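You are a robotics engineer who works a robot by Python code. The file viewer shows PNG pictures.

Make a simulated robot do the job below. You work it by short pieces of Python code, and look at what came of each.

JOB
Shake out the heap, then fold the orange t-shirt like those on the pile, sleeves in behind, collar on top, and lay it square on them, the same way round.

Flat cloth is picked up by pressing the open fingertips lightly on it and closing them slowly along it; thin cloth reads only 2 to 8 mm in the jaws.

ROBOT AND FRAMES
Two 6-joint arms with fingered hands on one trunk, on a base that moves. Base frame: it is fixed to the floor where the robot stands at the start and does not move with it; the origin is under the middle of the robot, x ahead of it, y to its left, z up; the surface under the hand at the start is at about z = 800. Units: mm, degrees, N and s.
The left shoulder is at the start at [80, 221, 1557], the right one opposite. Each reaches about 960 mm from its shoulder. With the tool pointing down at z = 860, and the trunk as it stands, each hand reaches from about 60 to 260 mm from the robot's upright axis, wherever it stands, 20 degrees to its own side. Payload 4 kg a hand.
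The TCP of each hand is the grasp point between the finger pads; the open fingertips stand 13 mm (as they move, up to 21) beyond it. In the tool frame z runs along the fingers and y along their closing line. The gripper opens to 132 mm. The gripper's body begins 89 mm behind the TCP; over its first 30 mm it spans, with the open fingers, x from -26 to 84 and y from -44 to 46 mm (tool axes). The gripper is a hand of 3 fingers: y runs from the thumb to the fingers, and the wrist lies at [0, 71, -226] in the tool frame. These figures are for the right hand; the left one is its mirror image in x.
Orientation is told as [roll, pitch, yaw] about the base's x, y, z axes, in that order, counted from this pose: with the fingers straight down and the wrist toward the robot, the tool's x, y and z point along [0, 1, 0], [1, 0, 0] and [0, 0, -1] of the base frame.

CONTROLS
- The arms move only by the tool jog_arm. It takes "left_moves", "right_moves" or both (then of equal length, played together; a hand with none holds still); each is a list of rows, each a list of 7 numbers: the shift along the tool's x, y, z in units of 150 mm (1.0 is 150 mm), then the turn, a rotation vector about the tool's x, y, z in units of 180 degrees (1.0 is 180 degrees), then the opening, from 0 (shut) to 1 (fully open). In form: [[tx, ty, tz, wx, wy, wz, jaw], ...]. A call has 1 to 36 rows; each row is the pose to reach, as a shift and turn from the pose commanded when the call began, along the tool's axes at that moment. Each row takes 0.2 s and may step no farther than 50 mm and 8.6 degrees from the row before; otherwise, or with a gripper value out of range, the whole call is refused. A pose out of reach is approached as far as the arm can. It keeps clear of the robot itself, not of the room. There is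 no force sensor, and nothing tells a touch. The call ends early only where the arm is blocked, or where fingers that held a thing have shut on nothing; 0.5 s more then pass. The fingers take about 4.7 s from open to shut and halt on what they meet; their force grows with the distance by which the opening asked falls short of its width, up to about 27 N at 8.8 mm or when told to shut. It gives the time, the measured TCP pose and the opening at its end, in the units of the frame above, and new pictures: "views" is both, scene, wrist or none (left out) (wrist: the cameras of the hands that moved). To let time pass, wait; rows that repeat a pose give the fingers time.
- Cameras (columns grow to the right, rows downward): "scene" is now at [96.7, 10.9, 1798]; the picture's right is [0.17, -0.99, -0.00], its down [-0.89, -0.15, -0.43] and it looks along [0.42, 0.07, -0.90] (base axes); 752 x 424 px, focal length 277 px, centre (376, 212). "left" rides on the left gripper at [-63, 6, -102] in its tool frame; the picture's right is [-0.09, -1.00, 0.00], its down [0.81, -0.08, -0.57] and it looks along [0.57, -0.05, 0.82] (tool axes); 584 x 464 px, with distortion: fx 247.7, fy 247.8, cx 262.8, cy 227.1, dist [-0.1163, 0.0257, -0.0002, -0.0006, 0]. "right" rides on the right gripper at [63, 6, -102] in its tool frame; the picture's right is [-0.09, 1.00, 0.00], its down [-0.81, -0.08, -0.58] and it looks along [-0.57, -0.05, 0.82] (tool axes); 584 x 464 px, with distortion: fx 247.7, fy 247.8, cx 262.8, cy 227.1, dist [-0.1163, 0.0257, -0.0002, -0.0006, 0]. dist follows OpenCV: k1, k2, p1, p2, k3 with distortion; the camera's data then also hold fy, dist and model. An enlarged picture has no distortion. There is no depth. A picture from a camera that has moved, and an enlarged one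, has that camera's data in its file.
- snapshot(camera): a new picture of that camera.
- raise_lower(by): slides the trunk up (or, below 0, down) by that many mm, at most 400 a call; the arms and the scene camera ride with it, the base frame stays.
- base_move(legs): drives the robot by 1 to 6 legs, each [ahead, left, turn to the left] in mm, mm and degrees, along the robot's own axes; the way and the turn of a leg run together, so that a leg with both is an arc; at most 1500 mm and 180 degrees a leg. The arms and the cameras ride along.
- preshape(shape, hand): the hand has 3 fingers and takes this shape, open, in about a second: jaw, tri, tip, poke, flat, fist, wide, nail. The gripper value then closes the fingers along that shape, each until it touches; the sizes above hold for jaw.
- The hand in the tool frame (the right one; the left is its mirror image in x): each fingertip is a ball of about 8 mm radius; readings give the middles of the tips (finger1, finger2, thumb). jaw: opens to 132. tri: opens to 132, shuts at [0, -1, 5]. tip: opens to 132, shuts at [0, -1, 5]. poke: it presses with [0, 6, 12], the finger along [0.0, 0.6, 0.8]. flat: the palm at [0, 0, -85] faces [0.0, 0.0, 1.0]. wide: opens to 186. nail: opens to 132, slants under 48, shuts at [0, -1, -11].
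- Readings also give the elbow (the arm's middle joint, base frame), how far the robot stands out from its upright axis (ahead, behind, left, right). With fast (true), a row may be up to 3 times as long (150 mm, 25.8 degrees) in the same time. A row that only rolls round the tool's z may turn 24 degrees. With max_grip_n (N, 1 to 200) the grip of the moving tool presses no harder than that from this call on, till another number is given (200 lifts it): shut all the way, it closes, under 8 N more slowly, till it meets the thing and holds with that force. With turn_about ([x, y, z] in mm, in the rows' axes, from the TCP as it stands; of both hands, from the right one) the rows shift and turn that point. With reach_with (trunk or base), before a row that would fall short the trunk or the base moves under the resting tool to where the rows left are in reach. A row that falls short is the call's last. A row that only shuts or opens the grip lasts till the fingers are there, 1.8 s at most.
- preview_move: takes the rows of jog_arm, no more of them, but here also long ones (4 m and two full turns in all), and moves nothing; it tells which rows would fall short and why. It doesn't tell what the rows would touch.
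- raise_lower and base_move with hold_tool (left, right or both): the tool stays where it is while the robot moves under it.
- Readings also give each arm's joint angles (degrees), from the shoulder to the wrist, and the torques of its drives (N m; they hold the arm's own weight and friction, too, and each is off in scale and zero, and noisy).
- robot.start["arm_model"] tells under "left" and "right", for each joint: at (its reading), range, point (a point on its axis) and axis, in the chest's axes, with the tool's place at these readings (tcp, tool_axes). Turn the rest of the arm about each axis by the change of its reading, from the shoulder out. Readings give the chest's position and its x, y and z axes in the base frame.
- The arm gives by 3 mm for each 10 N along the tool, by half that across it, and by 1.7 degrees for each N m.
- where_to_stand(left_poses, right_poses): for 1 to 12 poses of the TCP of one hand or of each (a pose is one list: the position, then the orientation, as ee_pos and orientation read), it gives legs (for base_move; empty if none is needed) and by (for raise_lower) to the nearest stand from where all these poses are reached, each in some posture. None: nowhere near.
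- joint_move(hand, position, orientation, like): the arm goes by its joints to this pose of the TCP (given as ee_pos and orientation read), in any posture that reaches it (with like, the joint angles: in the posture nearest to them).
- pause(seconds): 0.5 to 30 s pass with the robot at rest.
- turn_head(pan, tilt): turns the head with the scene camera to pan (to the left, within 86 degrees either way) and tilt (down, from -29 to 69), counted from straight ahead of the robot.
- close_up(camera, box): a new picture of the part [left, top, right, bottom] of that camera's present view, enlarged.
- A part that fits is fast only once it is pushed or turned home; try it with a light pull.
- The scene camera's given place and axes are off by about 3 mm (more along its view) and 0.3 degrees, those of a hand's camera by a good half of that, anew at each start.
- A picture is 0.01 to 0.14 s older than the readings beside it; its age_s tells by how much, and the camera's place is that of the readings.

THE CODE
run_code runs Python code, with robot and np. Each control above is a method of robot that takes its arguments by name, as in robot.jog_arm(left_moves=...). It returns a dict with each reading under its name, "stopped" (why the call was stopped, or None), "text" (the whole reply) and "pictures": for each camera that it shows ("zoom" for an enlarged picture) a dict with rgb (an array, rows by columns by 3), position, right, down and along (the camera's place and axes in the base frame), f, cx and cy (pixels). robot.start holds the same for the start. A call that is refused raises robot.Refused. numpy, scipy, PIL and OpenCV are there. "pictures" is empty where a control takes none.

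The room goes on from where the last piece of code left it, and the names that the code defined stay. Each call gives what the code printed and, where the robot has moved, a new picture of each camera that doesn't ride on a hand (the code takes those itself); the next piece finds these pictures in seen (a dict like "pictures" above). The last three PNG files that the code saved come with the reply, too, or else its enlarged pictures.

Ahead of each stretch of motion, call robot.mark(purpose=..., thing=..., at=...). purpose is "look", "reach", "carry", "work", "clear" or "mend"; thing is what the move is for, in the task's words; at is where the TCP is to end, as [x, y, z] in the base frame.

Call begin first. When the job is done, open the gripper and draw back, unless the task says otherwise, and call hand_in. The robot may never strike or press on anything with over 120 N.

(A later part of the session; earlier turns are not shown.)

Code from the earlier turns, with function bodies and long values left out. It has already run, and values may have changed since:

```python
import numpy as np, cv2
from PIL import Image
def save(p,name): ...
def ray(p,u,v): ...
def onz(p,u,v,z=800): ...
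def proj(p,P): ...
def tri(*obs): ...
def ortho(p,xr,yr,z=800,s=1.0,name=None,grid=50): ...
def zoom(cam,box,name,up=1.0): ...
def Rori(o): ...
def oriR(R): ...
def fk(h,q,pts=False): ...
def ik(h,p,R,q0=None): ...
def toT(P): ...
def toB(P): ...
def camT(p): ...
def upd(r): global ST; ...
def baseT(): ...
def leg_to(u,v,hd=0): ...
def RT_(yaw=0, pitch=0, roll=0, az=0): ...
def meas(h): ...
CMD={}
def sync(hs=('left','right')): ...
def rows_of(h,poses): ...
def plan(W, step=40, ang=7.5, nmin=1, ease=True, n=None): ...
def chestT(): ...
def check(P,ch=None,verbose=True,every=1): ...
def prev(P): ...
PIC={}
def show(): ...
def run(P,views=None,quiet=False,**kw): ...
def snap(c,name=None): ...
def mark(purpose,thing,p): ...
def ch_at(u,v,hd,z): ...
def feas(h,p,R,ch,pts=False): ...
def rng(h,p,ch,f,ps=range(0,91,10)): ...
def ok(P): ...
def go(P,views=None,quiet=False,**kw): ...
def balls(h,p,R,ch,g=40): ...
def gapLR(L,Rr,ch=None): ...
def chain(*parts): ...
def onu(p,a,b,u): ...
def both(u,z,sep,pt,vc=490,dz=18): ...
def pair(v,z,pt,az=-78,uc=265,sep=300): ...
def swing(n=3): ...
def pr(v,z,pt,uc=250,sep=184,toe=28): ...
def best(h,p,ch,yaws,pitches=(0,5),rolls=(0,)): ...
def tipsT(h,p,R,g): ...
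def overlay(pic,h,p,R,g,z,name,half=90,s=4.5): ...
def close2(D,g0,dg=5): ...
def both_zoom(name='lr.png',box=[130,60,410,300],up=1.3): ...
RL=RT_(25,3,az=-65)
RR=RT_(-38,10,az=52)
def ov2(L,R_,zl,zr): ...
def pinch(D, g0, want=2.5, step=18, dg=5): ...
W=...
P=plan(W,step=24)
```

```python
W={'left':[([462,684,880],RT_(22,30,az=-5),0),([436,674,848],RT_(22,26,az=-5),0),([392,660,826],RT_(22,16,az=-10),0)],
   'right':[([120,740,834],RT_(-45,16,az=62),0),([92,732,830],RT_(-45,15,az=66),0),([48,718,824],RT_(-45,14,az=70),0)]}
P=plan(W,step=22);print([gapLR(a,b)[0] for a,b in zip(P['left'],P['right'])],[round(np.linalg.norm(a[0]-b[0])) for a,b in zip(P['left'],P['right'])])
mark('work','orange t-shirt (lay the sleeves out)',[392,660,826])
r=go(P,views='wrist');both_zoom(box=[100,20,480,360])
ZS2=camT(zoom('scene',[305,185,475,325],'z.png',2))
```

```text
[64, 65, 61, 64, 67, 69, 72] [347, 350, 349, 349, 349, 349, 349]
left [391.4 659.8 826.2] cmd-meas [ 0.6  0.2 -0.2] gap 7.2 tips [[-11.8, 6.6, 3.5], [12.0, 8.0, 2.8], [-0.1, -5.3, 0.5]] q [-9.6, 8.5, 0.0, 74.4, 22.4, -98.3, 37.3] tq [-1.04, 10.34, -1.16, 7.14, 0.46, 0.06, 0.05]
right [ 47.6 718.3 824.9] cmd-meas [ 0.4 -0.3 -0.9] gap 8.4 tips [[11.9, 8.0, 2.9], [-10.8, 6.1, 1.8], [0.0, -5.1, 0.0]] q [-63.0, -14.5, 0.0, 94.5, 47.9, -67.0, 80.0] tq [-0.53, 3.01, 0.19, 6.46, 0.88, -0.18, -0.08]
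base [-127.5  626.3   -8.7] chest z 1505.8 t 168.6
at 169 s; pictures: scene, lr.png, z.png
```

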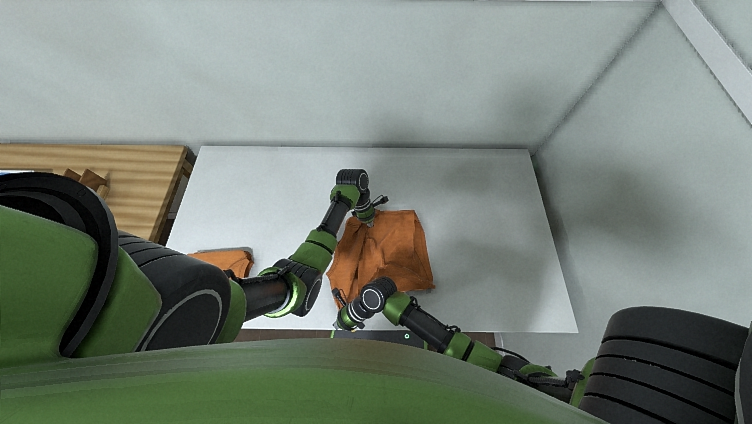

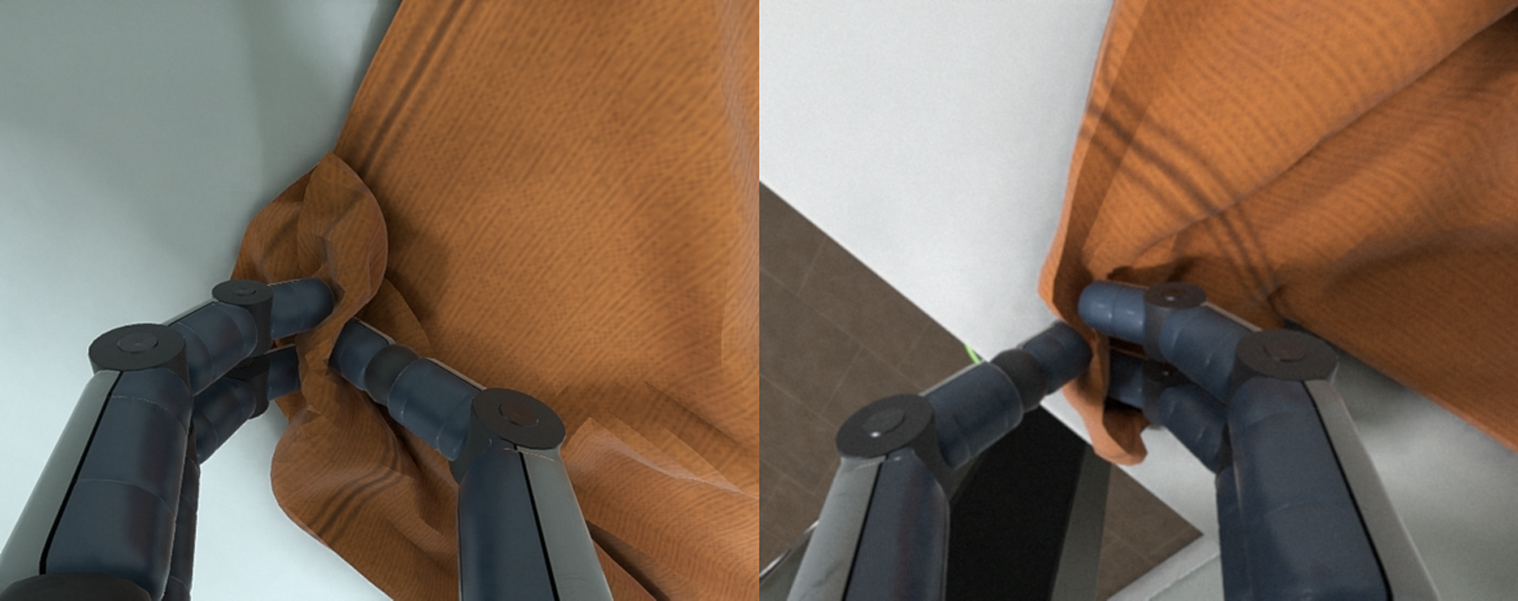

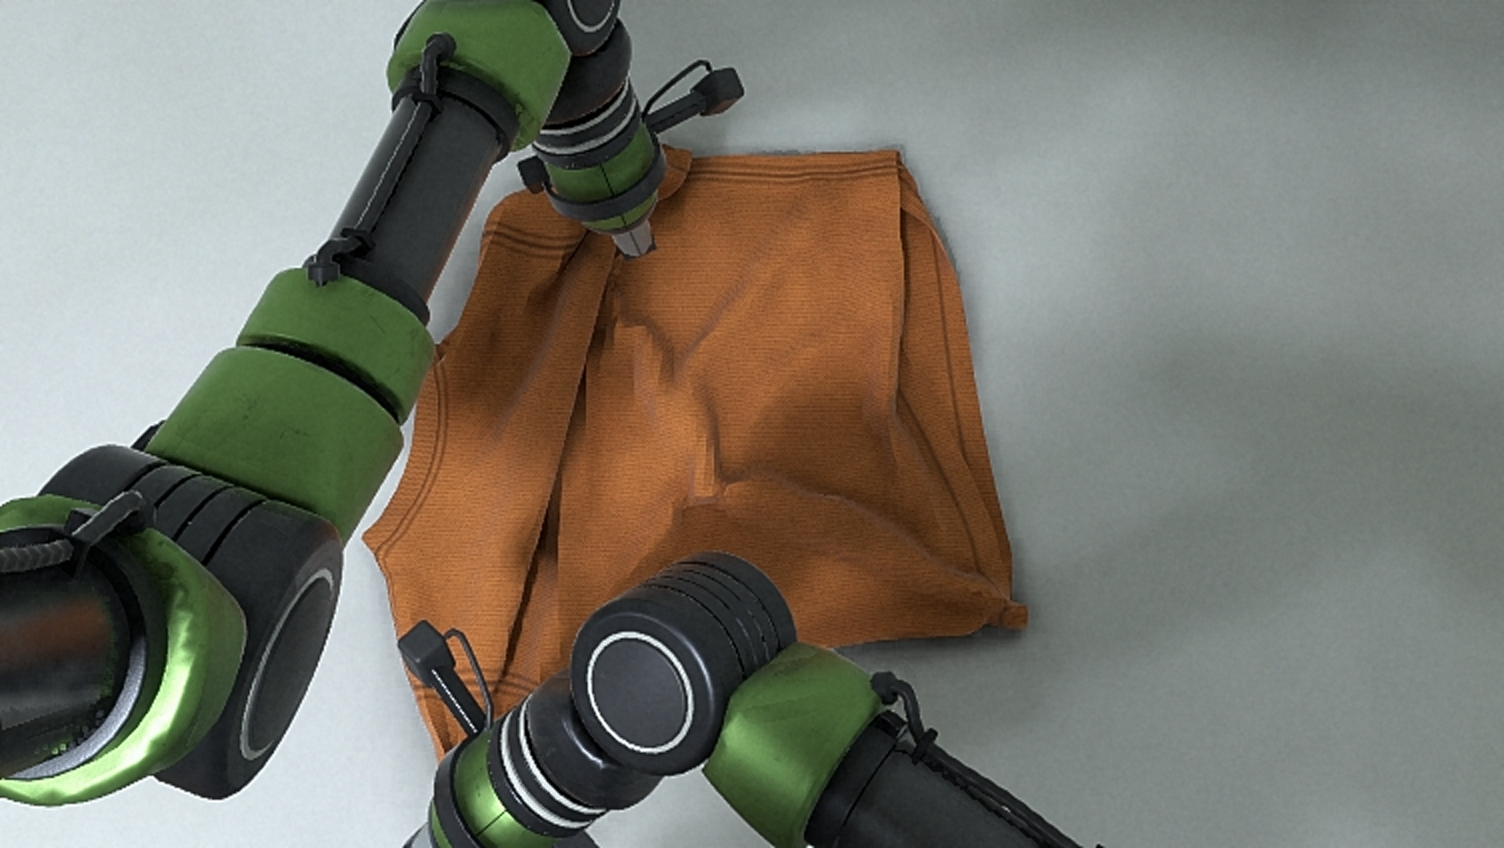

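```python
show()
import inspect
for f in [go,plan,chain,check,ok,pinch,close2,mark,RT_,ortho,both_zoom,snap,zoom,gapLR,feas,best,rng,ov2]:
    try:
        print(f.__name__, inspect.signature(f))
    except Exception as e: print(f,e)
both_zoom('a',[305,185,475,325])
```

```text
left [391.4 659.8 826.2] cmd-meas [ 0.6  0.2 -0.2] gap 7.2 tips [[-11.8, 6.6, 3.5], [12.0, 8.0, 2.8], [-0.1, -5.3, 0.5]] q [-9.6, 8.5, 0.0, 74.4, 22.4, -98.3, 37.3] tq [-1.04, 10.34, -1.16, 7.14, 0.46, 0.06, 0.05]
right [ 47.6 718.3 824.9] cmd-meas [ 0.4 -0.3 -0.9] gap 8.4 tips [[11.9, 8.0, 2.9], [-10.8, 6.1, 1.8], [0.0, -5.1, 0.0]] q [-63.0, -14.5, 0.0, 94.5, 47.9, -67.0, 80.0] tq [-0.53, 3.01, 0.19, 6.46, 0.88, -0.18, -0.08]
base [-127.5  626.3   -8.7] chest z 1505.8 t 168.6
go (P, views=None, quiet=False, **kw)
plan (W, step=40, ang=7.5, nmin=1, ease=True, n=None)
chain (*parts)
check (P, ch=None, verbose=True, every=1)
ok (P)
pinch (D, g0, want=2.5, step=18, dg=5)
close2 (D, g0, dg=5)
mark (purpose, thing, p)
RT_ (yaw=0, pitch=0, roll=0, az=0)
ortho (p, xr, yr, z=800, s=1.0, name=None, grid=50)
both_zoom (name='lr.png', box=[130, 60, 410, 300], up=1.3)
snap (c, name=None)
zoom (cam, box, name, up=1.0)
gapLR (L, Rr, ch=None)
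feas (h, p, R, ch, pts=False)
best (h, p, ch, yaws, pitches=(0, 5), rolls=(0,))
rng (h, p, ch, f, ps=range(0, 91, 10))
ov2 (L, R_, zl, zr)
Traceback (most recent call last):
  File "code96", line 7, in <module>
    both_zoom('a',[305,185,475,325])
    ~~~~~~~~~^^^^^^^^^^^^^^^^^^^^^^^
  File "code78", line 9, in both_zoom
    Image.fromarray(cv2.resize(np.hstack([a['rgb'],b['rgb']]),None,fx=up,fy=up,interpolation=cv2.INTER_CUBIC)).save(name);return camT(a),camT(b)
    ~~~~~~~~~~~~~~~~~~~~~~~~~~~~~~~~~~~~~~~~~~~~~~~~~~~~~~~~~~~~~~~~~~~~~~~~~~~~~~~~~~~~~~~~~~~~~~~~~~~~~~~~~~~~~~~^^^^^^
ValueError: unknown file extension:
at 169 s; pictures: 284_zoom.png, 285_zoom.png
```

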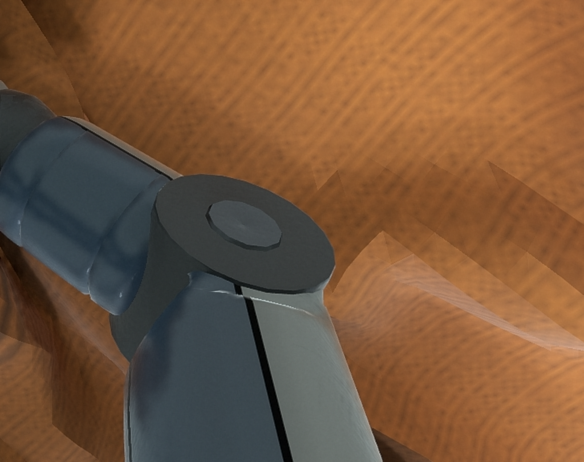

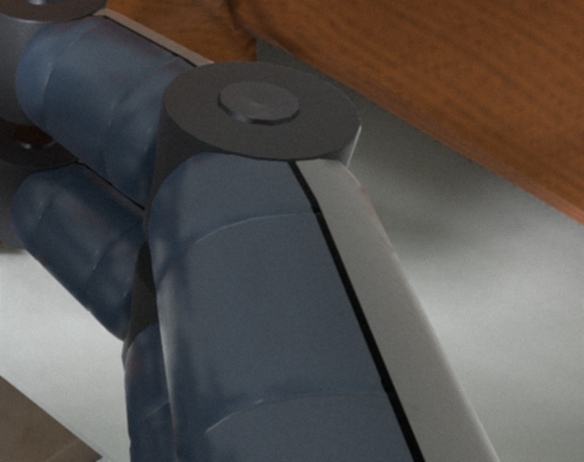

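```python
s=snap('scene','s.png')
l=snap('left');r=snap('right')
Image.fromarray(np.hstack([l['rgb'],r['rgb']])).save('lr.png')
z=zoom('scene',[305,185,475,325],'z.png',1.5)
print(type(z), list(z.keys()))
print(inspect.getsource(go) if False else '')
```

```text
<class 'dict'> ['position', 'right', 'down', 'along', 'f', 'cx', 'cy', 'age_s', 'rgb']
at 169 s; pictures: s.png, lr.png, z.png
```

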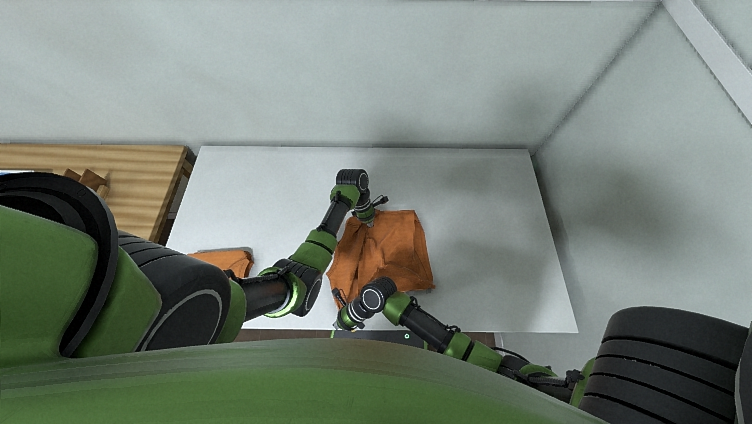

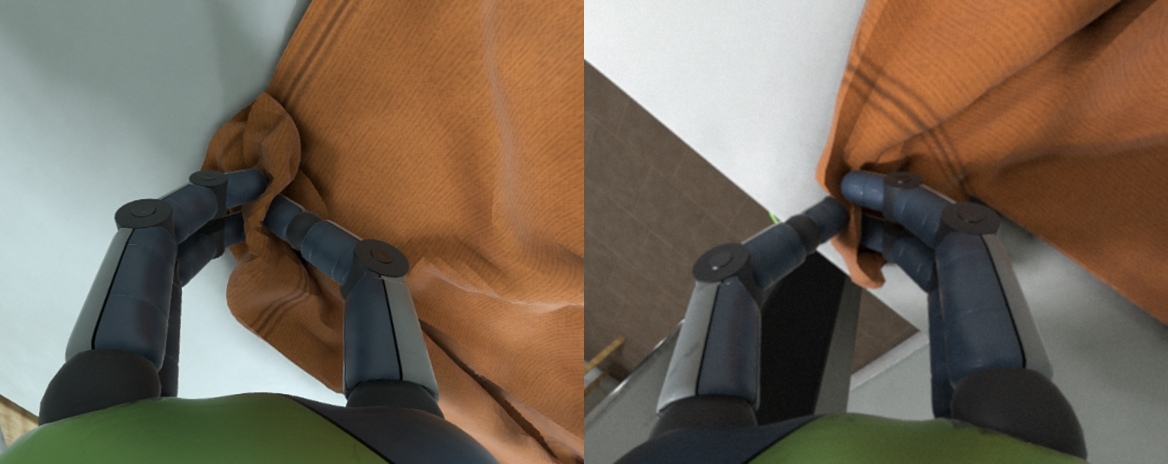

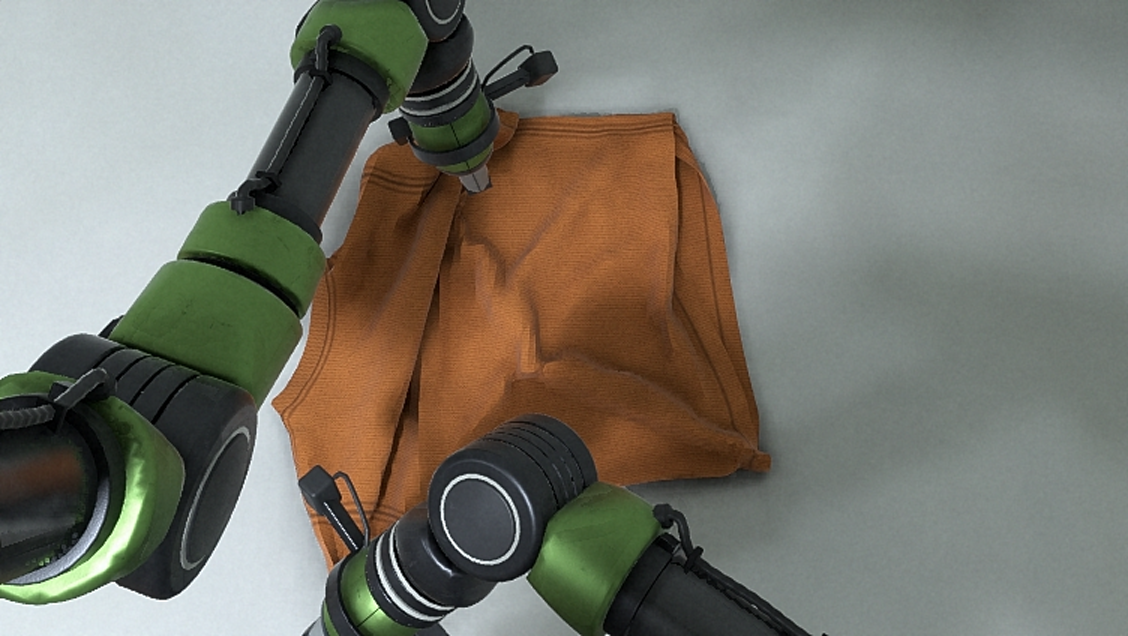

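```python
print(s['position'], l['position'], z['position'])
Z=camT(z)
print(Z['position'])
o=ortho(Z,(-20,500),(380,860),z=806,s=1.8,name='o.png',grid=50)
import os
print(os.getcwd()); print([f for f in os.listdir('.') if not f[0].isdigit()])
```

```text
[ -34.20732688  621.91149594 1747.3       ] [391.57824808 608.96181788 935.1       ] [ 196.2  336.9 1747.3]
[ -34.20732688  621.91149594 1747.3       ]
/workdir/runs/start0
['now.json', '.link', 'r.png', '.new', 'pile.png', '.mark', 's.png', 'lr.png', '.shown', 'l.png', 'z.png', 'before.png', 'ab.png', 'printed.txt', 'zr.png', 'left.png', 'pics', 'z2.png', 'zl.png', 'o.png', 'zs.png', 'after.png', 'right.png']
at 169 s; pictures: o.png
```

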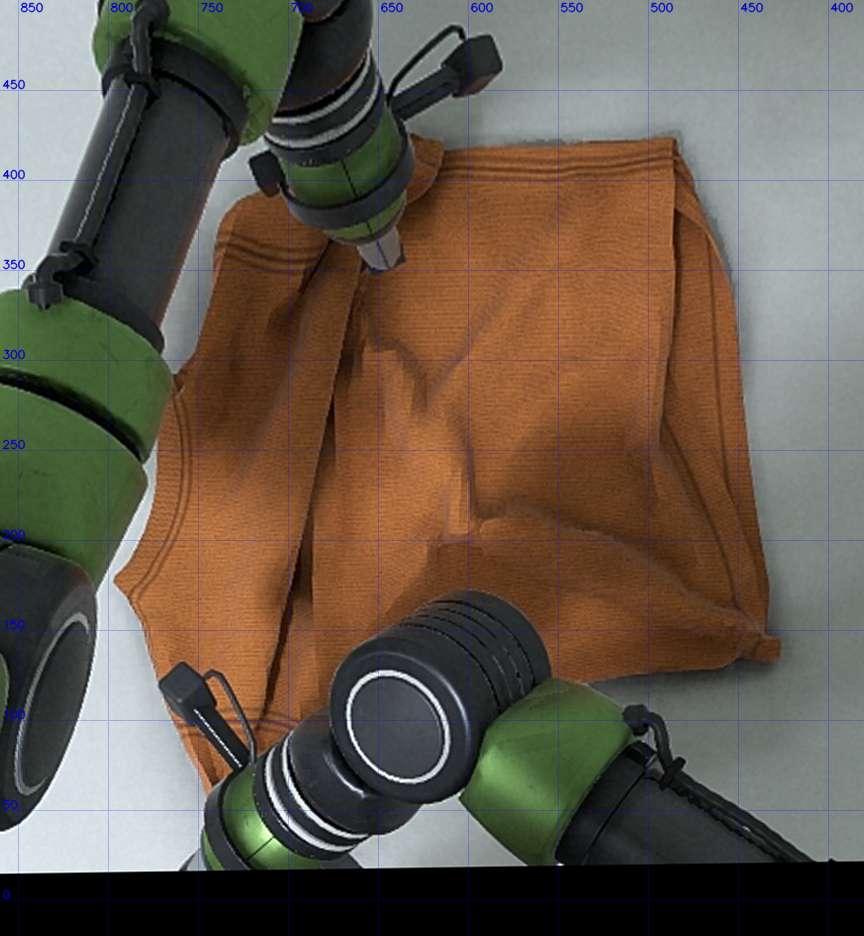

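```python
pL,RL,gL=CMD['left']
mark('reach','far sleeve of the orange t-shirt',(410,665,885))
P=plan({'left':[(pL+np.array([0,0,1]),RL,14),(pL+np.array([2,0,8]),RL,28),(np.array([410,665,885]),RT_(22,16,az=-10),46)]},step=25)
go(P,views='both')
Image.fromarray(cv2.resize(PIC['left']['rgb'],None,fx=1.6,fy=1.6,interpolation=cv2.INTER_CUBIC)).save('l.png')
Z=camT(zoom('scene',[305,185,475,325],'z.png',1.5))
o=ortho(PIC['left'],(280,520),(560,800),z=808,s=3,name='o.png',grid=20)
```

```text
left [409.4 665.3 885.1] cmd-meas [ 0.6 -0.3 -0.1] gap 45.0 tips [[-11.5, 30.9, 6.2], [12.6, 31.6, 5.2], [0.0, -32.8, 4.6]] q [-8.2, 9.5, 0.0, 83.0, 23.0, -107.7, 39.8] tq [-0.78, 11.56, -0.65, 7.73, 0.42, -0.2, 0.0]
right [ 47.3 718.3 824.8] cmd-meas [ 0.7 -0.3 -0.8] gap 8.1 tips [[11.9, 8.0, 2.9], [-10.8, 6.1, 1.8], [0.0, -5.1, 0.0]] q [-63.0, -14.5, 0.0, 94.4, 48.0, -67.0, 80.0] tq [-0.74, 3.61, 0.21, 6.6, 0.59, 0.07, -0.09]
base [-127.5  626.3   -8.7] chest z 1505.8 t 169.8
at 170 s; pictures: scene, l.png, z.png, o.png
```

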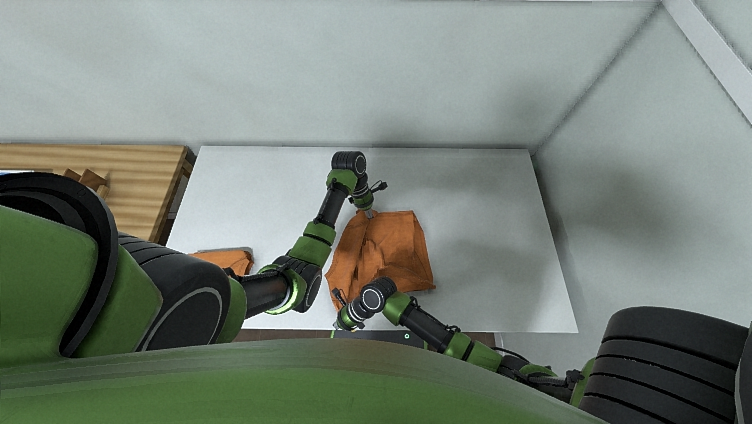

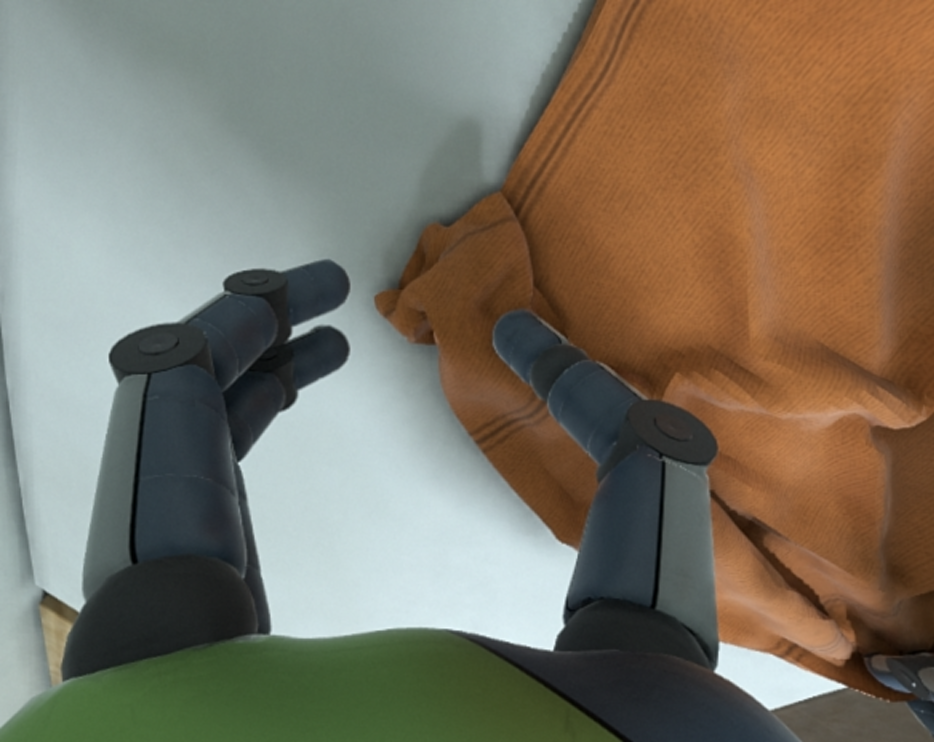

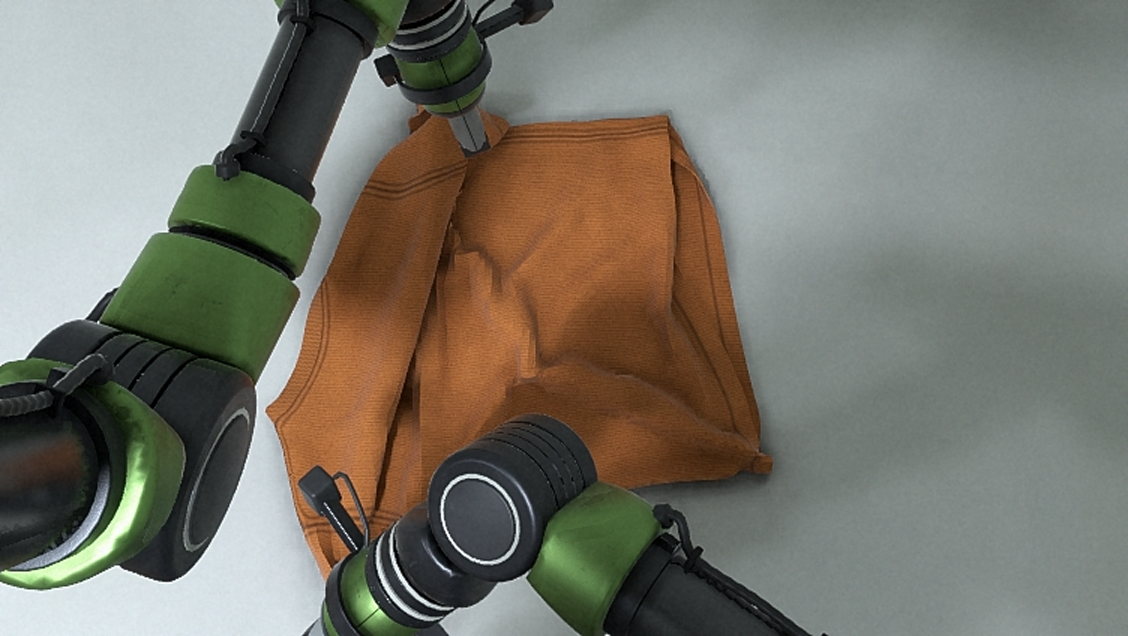

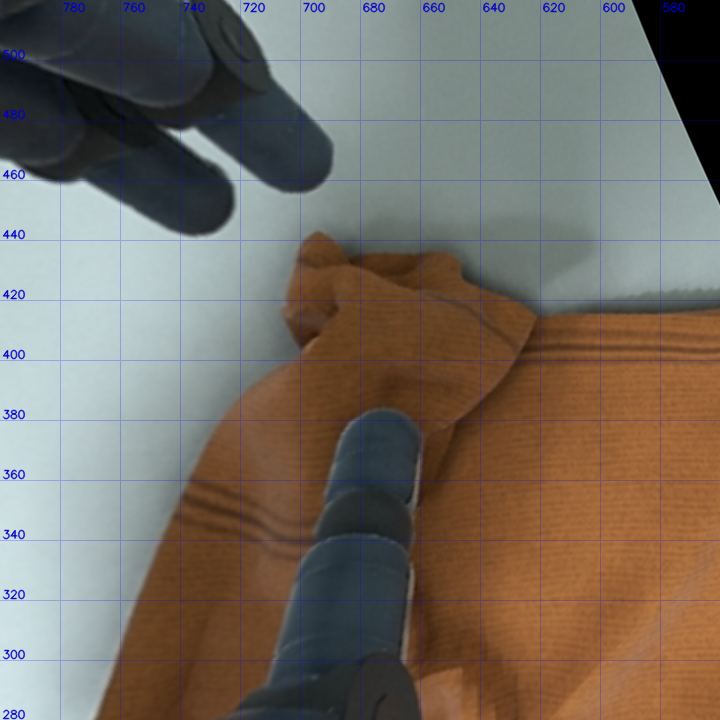

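```python
ZL=camT(zoom('left',[215,100,385,300],'zl.png',1.6))
ZS=camT(zoom('scene',[345,198,395,235],'zs.png',1.2))
```

```text
at 170 s; pictures: zl.png, zs.png
```

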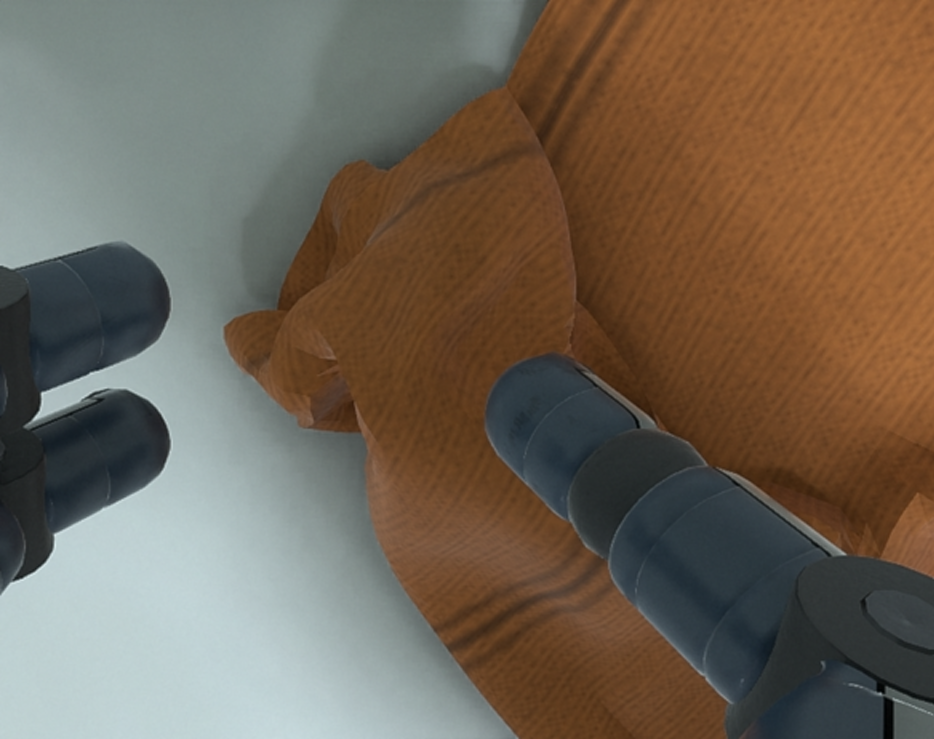

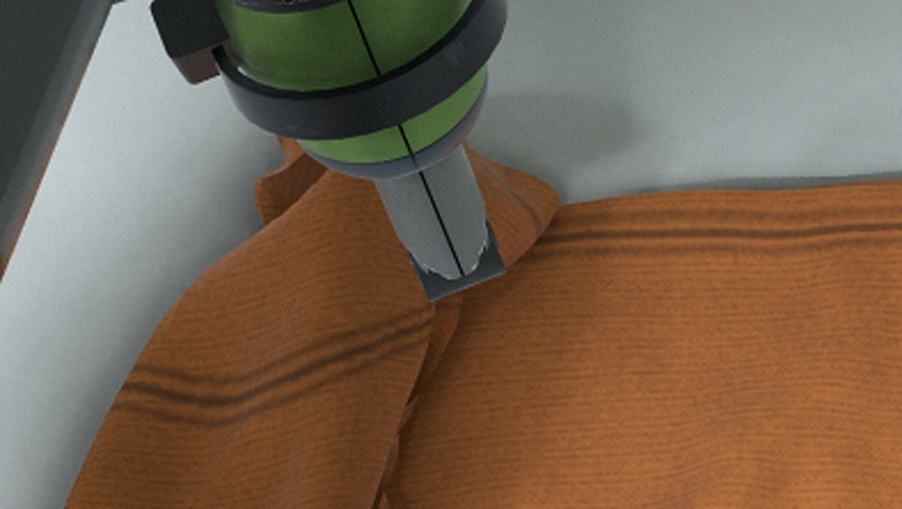

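```python
fs=sorted(os.listdir('pics'))
print(len(fs)); print(fs[-150:])
```

```text
544
['213_right.json', '213_right.png', '214_zoom.json', '214_zoom.png', '215_zoom.json', '215_zoom.png', '217_left.json', '217_left.png', '217_right.json', '217_right.png', '218_zoom.json', '218_zoom.png', '219_zoom.json', '219_zoom.png', '220_scene.json', '220_scene.png', '222_left.json', '222_left.png', '222_right.json', '222_right.png', '223_zoom.json', '223_zoom.png', '224_scene.json', '224_scene.png', '225_zoom.json', '225_zoom.png', '227_left.json', '227_left.png', '227_right.json', '227_right.png', '228_zoom.json', '228_zoom.png', '229_scene.json', '229_scene.png', '231_left.json', '231_left.png', '232_scene.json', '232_scene.png', '233_zoom.json', '233_zoom.png', '235_left.json', '235_left.png', '236_zoom.json', '236_zoom.png', '237_scene.json', '237_scene.png', '241_left.json', '241_left.png', '242_zoom.json', '242_zoom.png', '243_scene.json', '243_scene.png', '245_left.json', '245_left.png', '245_right.json', '245_right.png', '246_zoom.json', '246_zoom.png', '247_scene.json', '247_scene.png', '249_left.json', '249_left.png', '249_right.json', '249_right.png', '250_zoom.json', '250_zoom.png', '251_scene.json', '251_scene.png', '253_left.json', '253_left.png', '253_right.json', '253_right.png', '254_zoom.json', '254_zoom.png', '255_scene.json', '255_scene.png', '257_scene.json', '257_scene.png', '259_left.json', '259_left.png', '259_right.json', '259_right.png', '260_zoom.json', '260_zoom.png', '261_zoom.json', '261_zoom.png', '262_scene.json', '262_scene.png', '266_left.json', '266_left.png', '266_right.json', '266_right.png', '267_zoom.json', '267_zoom.png', '268_zoom.json', '268_zoom.png', '269_scene.json', '269_scene.png', '271_left.json', '271_left.png', '271_right.json',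 '271_right.png', '272_zoom.json', '272_zoom.png', '273_zoom.json', '273_zoom.png', '274_zoom.json', '274_zoom.png', '275_scene.json', '275_scene.png', '276_zoom.json', '276_zoom.png', '277_zoom.json', '277_zoom.png', '279_left.json', '279_left.png', '279_right.json', '279_right.png', '280_zoom.json', '280_zoom.png', '281_zoom.json', '281_zoom.png', '282_zoom.json', '282_zoom.png', '283_scene.json', '283_scene.png', '284_zoom.json', '284_zoom.png', '285_zoom.json', '285_zoom.png', '286_scene.json', '286_scene.png', '287_left.json', '287_left.png', '288_right.json', '288_right.png', '289_zoom.json', '289_zoom.png', '291_left.json', '291_left.png', '291_scene.json', '291_scene.png', '292_zoom.json', '292_zoom.png', '293_scene.json', '293_scene.png', '294_zoom.json', '294_zoom.png', '295_zoom.json', '295_zoom.png']
at 170 s; pictures: none, as the robot has not moved
```

```python
from PIL import ImageDraw
import json
sc=[f for f in fs if f.endswith('_zoom.png') and 150<int(f.split('_')[0])<296]
ims=[]
for f in sc:
    im=Image.open('pics/'+f)
    if im.size[0]==752:
        im=im.resize((470,265)); ImageDraw.Draw(im).text((5,5),f,fill=(255,0,0)); ims.append(np.array(im.convert('RGB')))
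print(len(ims))
while len(ims)%4: ims.append(np.zeros_like(ims[0]))
Image.fromarray(np.vstack([np.hstack(ims[i:i+4]) for i in range(0,len(ims),4)])).save('hist.png')
```

```text
18
at 170 s; pictures: hist.png
```

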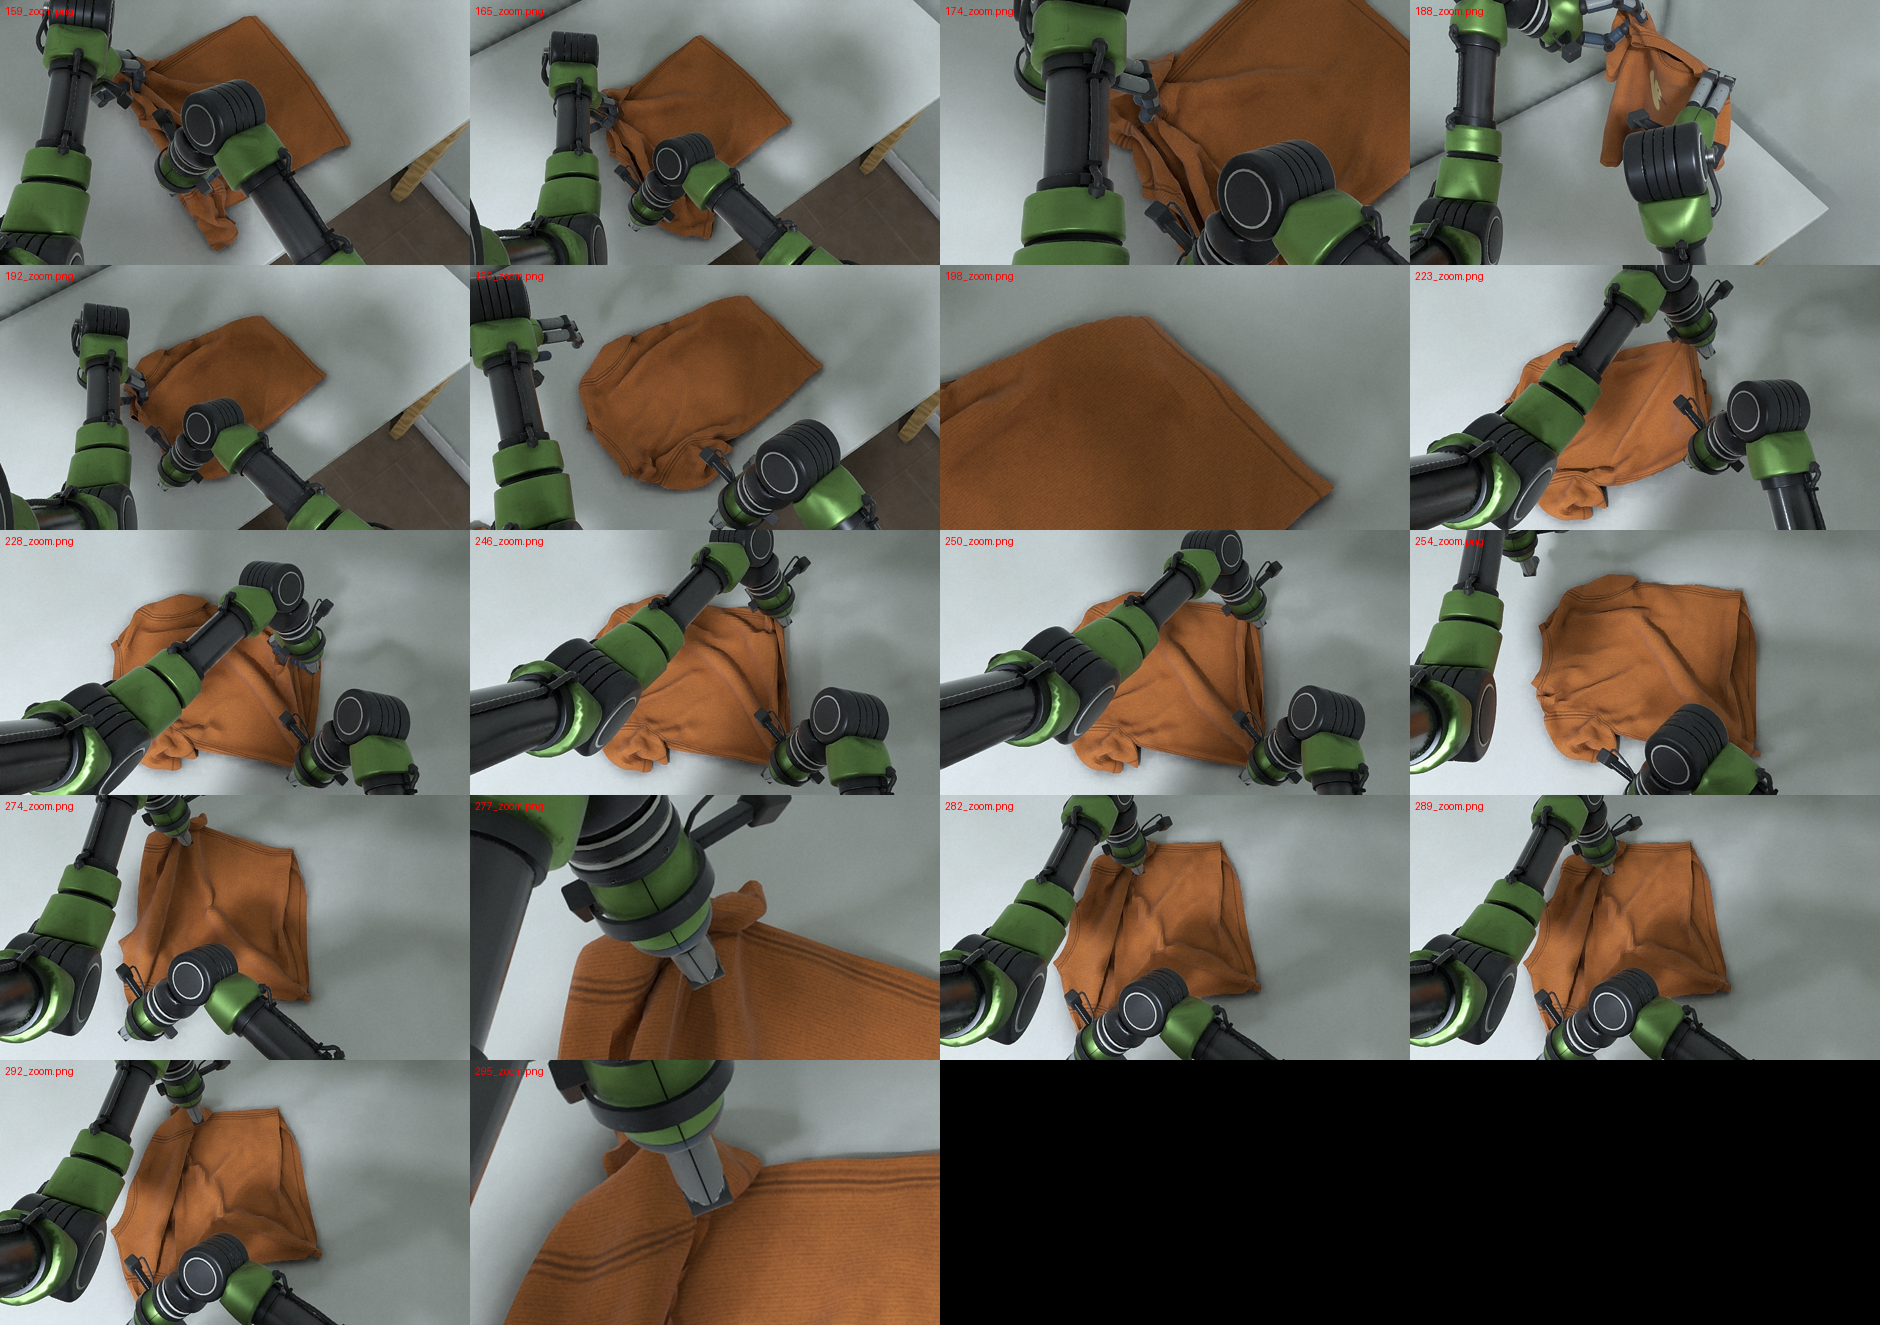

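```python
ch=chestT()
print(feas('left',np.array([390,708,814.]),RT_(45,12,az=0),ch))
def tab(h,p,yaws,ch,azs=(0,),ps=(0,8,16,24,32)):
    for y in yaws:
        for az in azs:
            row=[]
            for pt in ps:
                f=feas(h,np.array(p,float),RT_(y,pt,az=az),ch)
                row.append(f)
            print(h,p,'yaw',y,'az',az,[ (np.round(x[0],0) if isinstance(x,tuple) else x) for x in row])
tab('left',(390,708,814),(45,),ch,azs=(0,-45))
tab('left',(425,740,825),(45,),ch,azs=(0,-45))
tab('left',(343,740,900),(45,),ch,azs=(0,-45))
tab('right',(412,492,814),(-45,0),ch,azs=(0,45))
tab('right',(407,395,825),(-45,0),ch,azs=(0,45))
```

```text
(array([ -1.49881883,   7.3189999 ,   0.        ,  73.01581092,
        29.92911795, -93.28680749,  50.51311835]), np.float64(1.2405086121757176e-11))
left (390, 708, 814) yaw 45 az 0 [array([  -0.,   16.,    0.,   60.,   32., -101.,   53.]), array([ -1.,  10.,   0.,  69.,  31., -96.,  52.]), array([ -2.,   5.,   0.,  76.,  29., -90.,  49.]), array([ -3.,  -0.,   0.,  81.,  28., -83.,  47.]), array([ -4.,  -4.,   0.,  84.,  27., -74.,  43.])]
left (390, 708, 814) yaw 45 az -45 [array([  -0.,   16.,    0.,   60.,   32., -101.,   53.]), array([  2.,  12.,   0.,  66.,  35., -98.,  48.]), array([  5.,   8.,   0.,  70.,  39., -96.,  41.]), array([  7.,   5.,   0.,  72.,  43., -93.,  33.]), array([ 10.,   2.,   0.,  72.,  47., -90.,  25.])]
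left (425, 740, 825) yaw 45 az 0 [array([   4.,   21.,    0.,   54.,   30., -102.,   49.]), array([  4.,  15.,   0.,  65.,  29., -99.,  48.]), array([  3.,   9.,   0.,  72.,  28., -93.,  45.]), array([  3.,   4.,   0.,  78.,  28., -86.,  42.]), array([  2.,  -0.,   0.,  82.,  27., -78.,  39.])]
left (425, 740, 825) yaw 45 az -45 [array([   4.,   21.,    0.,   54.,   30., -102.,   49.]), array([   6.,   17.,    0.,   61.,   34., -101.,   44.]), array([  9.,  13.,   0.,  65.,  38., -99.,  38.]), array([ 12.,  10.,   0.,  67.,  42., -96.,  31.]), array([ 15.,   8.,   0.,  67.,  46., -94.,  22.])]
left (343, 740, 900) yaw 45 az 0 [array([   2.,    4.,    0.,   90.,   34., -115.,   61.]), array([   2.,   -0.,    0.,   96.,   32., -112.,   57.]), array([   2.,   -5.,    0.,  101.,   30., -105.,   54.]), array([  1., -10.,   0., 105.,  28., -98.,  50.]), array([  0., -14.,   0., 108.,  27., -88.,  46.])]
left (343, 740, 900) yaw 45 az -45 [array([   2.,    4.,    0.,   90.,   34., -115.,   61.]), array([   6.,    1.,    0.,   94.,   37., -115.,   55.]), array([   9.,   -2.,    0.,   96.,   40., -111.,   48.]), array([  13.,   -5.,    0.,   98.,   44., -108.,   41.]), array([  16.,   -8.,    0.,   98.,   48., -105.,   32.])]
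right (412, 492, 814) yaw -45 az 0 [array([-14.,  42.,   0.,  15.,  30., -86.,  40.]), array([-14.,  27.,   0.,  44.,  29., -91.,  44.]), array([-14.,  20.,   0.,  56.,  28., -88.,  42.]), array([-15.,  14.,   0.,  63.,  28., -82.,  40.]), array([-15.,   9.,   0.,  69.,  28., -75.,  37.])]
right (412, 492, 814) yaw -45 az 45 [array([-14.,  42.,   0.,  15.,  30., -86.,  40.]), array([-11.,  31.,   0.,  37.,  33., -92.,  39.]), array([ -9.,  25.,   0.,  45.,  37., -92.,  33.]), array([ -7.,  22.,   0.,  48.,  42., -90.,  27.]), array([ -4.,  19.,   0.,  50.,  47., -89.,  19.])]
right (412, 492, 814) yaw 0 az 0 [array([-18.,  45.,   0.,  12.,   6., -95.,   8.]), array([-19.,  35.,   0.,  30.,   5., -97.,   9.]), array([-20.,  25.,   0.,  48.,   4., -97.,  11.]), array([-20.,  18.,   0.,  58.,   3., -93.,  11.]), array([-21.,  13.,   0.,  65.,   2., -86.,  12.])]
right (412, 492, 814) yaw 0 az 45 [array([-18.,  45.,   0.,  12.,   6., -95.,   8.]), array([-16.,  40.,   0.,  21.,   9., -95.,   4.]), array([-14.,  29.,   0.,  40.,  12., -98.,   0.]), array([-12.,  24.,   0.,  49.,  16., -96.,  -4.]), array([-10.,  19.,   0.,  54.,  20., -92., -10.])]
right (407, 395, 825) yaw -45 az 0 [array([ -3.,  35.,   0.,  32.,  25., -99.,  36.]), array([ -3.,  25.,   0.,  50.,  25., -99.,  36.]), array([ -3.,  18.,   0.,  60.,  25., -95.,  34.]), array([ -2.,  13.,   0.,  67.,  26., -90.,  30.]), array([ -2.,   8.,   0.,  72.,  27., -83.,  26.])]
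right (407, 395, 825) yaw -45 az 45 [array([ -3.,  35.,   0.,  32.,  25., -99.,  36.]), array([  -1.,   29.,    0.,   42.,   29., -100.,   32.]), array([   2.,   25.,    0.,   47.,   33., -100.,   26.]), array([  5.,  22.,   0.,  49.,  37., -99.,  19.]), array([  8.,  21.,   0.,  49.,  42., -97.,  12.])]
right (407, 395, 825) yaw 0 az 0 [array([ -9.,  45.,   0.,  12.,  -0., -97.,  -0.]), array([  -9.,   29.,    0.,   43.,   -0., -104.,   -0.]), array([  -9.,   21.,    0.,   56.,    0., -102.,   -0.]), array([ -9.,  15.,   0.,  65.,   0., -96.,  -0.]), array([ -9.,  10.,   0.,  72.,   0., -89.,  -0.])]
right (407, 395, 825) yaw 0 az 45 [array([ -9.,  45.,   0.,  12.,  -0., -97.,  -0.]), array([  -6.,   33.,    0.,   37.,    3., -104.,   -5.]), array([  -4.,   27.,    0.,   47.,    7., -103.,   -9.]), array([  -1.,   22.,    0.,   53.,   11., -101.,  -14.]), array([  2.,  19.,   0.,  56.,  16., -98., -20.])]
at 170 s; pictures: none, as the robot has not moved
```

```python
show()
RLs=RT_(45,9,az=0)
mark('reach','far sleeve of the orange t-shirt',(391,707,814))
P=plan({'left':[(np.array([391,707,845.]),RLs,46)]},step=25)
go(P,views='wrist')
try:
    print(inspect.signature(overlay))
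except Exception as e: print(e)
o=ortho(PIC['left'],(320,480),(620,780),z=806,s=4.5,name='o.png',grid=20)
Image.fromarray(cv2.resize(PIC['left']['rgb'],None,fx=1.6,fy=1.6,interpolation=cv2.INTER_CUBIC)).save('l.png')
```

```text
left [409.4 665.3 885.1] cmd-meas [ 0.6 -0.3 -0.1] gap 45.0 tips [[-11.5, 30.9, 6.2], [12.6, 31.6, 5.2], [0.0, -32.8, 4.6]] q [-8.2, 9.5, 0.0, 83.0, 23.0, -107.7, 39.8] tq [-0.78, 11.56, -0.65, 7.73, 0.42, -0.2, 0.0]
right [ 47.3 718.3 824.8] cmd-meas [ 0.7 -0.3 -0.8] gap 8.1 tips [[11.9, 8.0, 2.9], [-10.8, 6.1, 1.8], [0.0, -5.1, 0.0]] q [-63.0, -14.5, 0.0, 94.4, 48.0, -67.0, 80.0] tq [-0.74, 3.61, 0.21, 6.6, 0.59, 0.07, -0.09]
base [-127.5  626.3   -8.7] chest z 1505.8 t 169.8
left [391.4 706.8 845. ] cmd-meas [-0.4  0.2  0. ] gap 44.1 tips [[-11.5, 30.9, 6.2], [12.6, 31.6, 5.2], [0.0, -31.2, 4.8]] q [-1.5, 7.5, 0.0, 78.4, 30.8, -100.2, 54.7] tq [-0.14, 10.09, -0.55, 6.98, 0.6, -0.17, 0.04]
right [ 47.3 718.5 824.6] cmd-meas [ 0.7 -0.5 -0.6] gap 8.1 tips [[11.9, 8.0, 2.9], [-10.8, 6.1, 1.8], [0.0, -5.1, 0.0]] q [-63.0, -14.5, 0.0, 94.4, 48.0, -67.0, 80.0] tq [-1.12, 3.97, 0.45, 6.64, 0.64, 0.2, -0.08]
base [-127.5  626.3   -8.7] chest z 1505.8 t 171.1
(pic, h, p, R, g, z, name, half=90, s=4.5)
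at 171 s; pictures: scene, o.png, l.png
```

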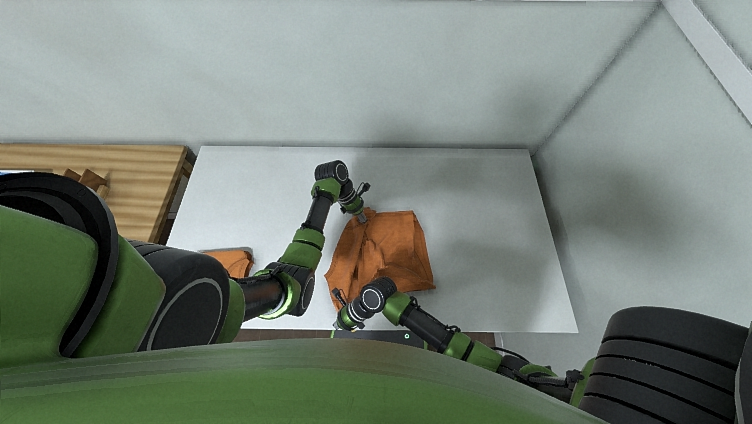

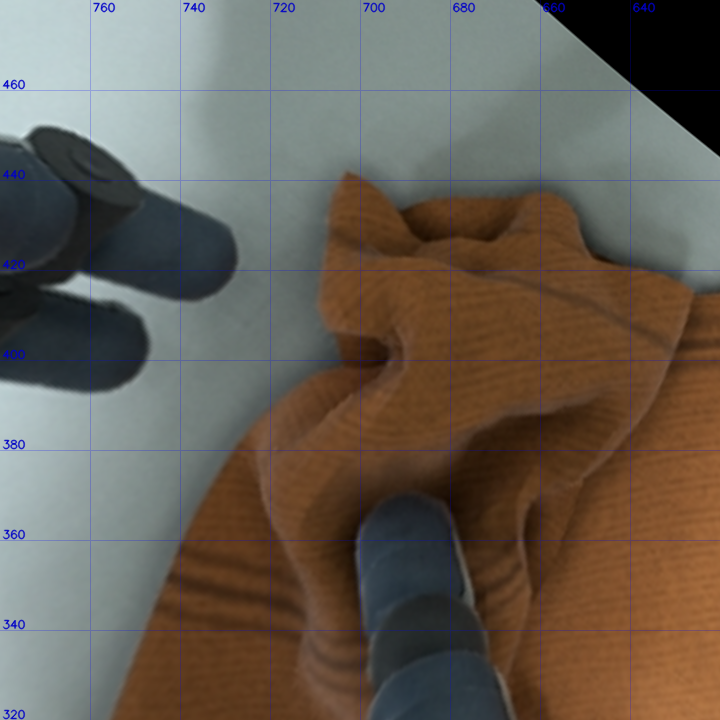

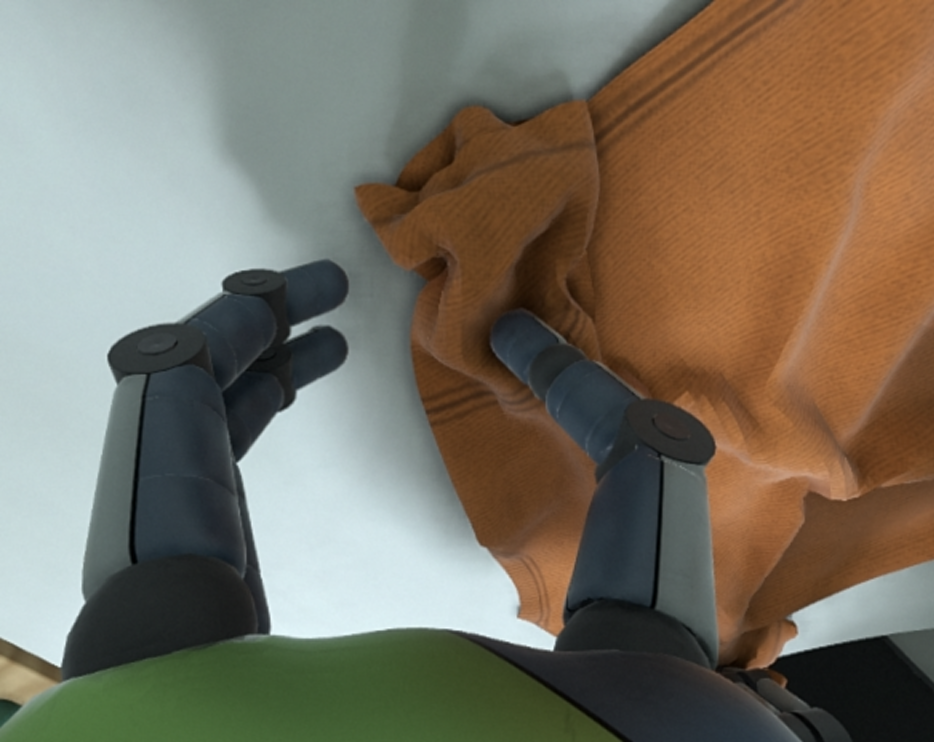

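```python
RLs=RT_(45,3,az=-135)
pLs=np.array([396,710,815.])
P=plan({'left':[(np.array([395,710,830.]),RT_(45,3,az=0),44),(pLs,RLs,42)]},step=16)
go(P,quiet=True)
close2({'left':(pLs,RLs)},42)
show()
l=snap('left')
Image.fromarray(cv2.resize(l['rgb'],None,fx=1.6,fy=1.6,interpolation=cv2.INTER_CUBIC)).save('l.png')
```

```text
left [395.9 710.1 816.4] cmd-meas [ 0.1 -0.1 -1.4] gap 40.2 tips [[-11.6, 29.3, 5.9], [12.5, 29.5, 5.3], [-0.1, -30.0, 4.4]] q [1.0, 17.6, 0.0, 58.1, 33.8, -102.5, 52.3] tq [-1.15, 11.54, -0.7, 5.02, 0.51, -0.47, 0.11]
right [ 46.9 718.7 824.6] cmd-meas [ 1.1 -0.7 -0.6] gap 8.1 tips [[11.9, 8.0, 2.9], [-10.8, 6.1, 1.8], [0.0, -5.1, 0.0]] q [-63.1, -14.5, 0.0, 94.4, 48.0, -66.9, 80.0] tq [-0.46, 3.16, 0.32, 7.09, 0.66, 0.13, -0.09]
base [-127.4  626.3   -8.7] chest z 1505.9 t 172.3
at 172 s; pictures: scene, l.png
```

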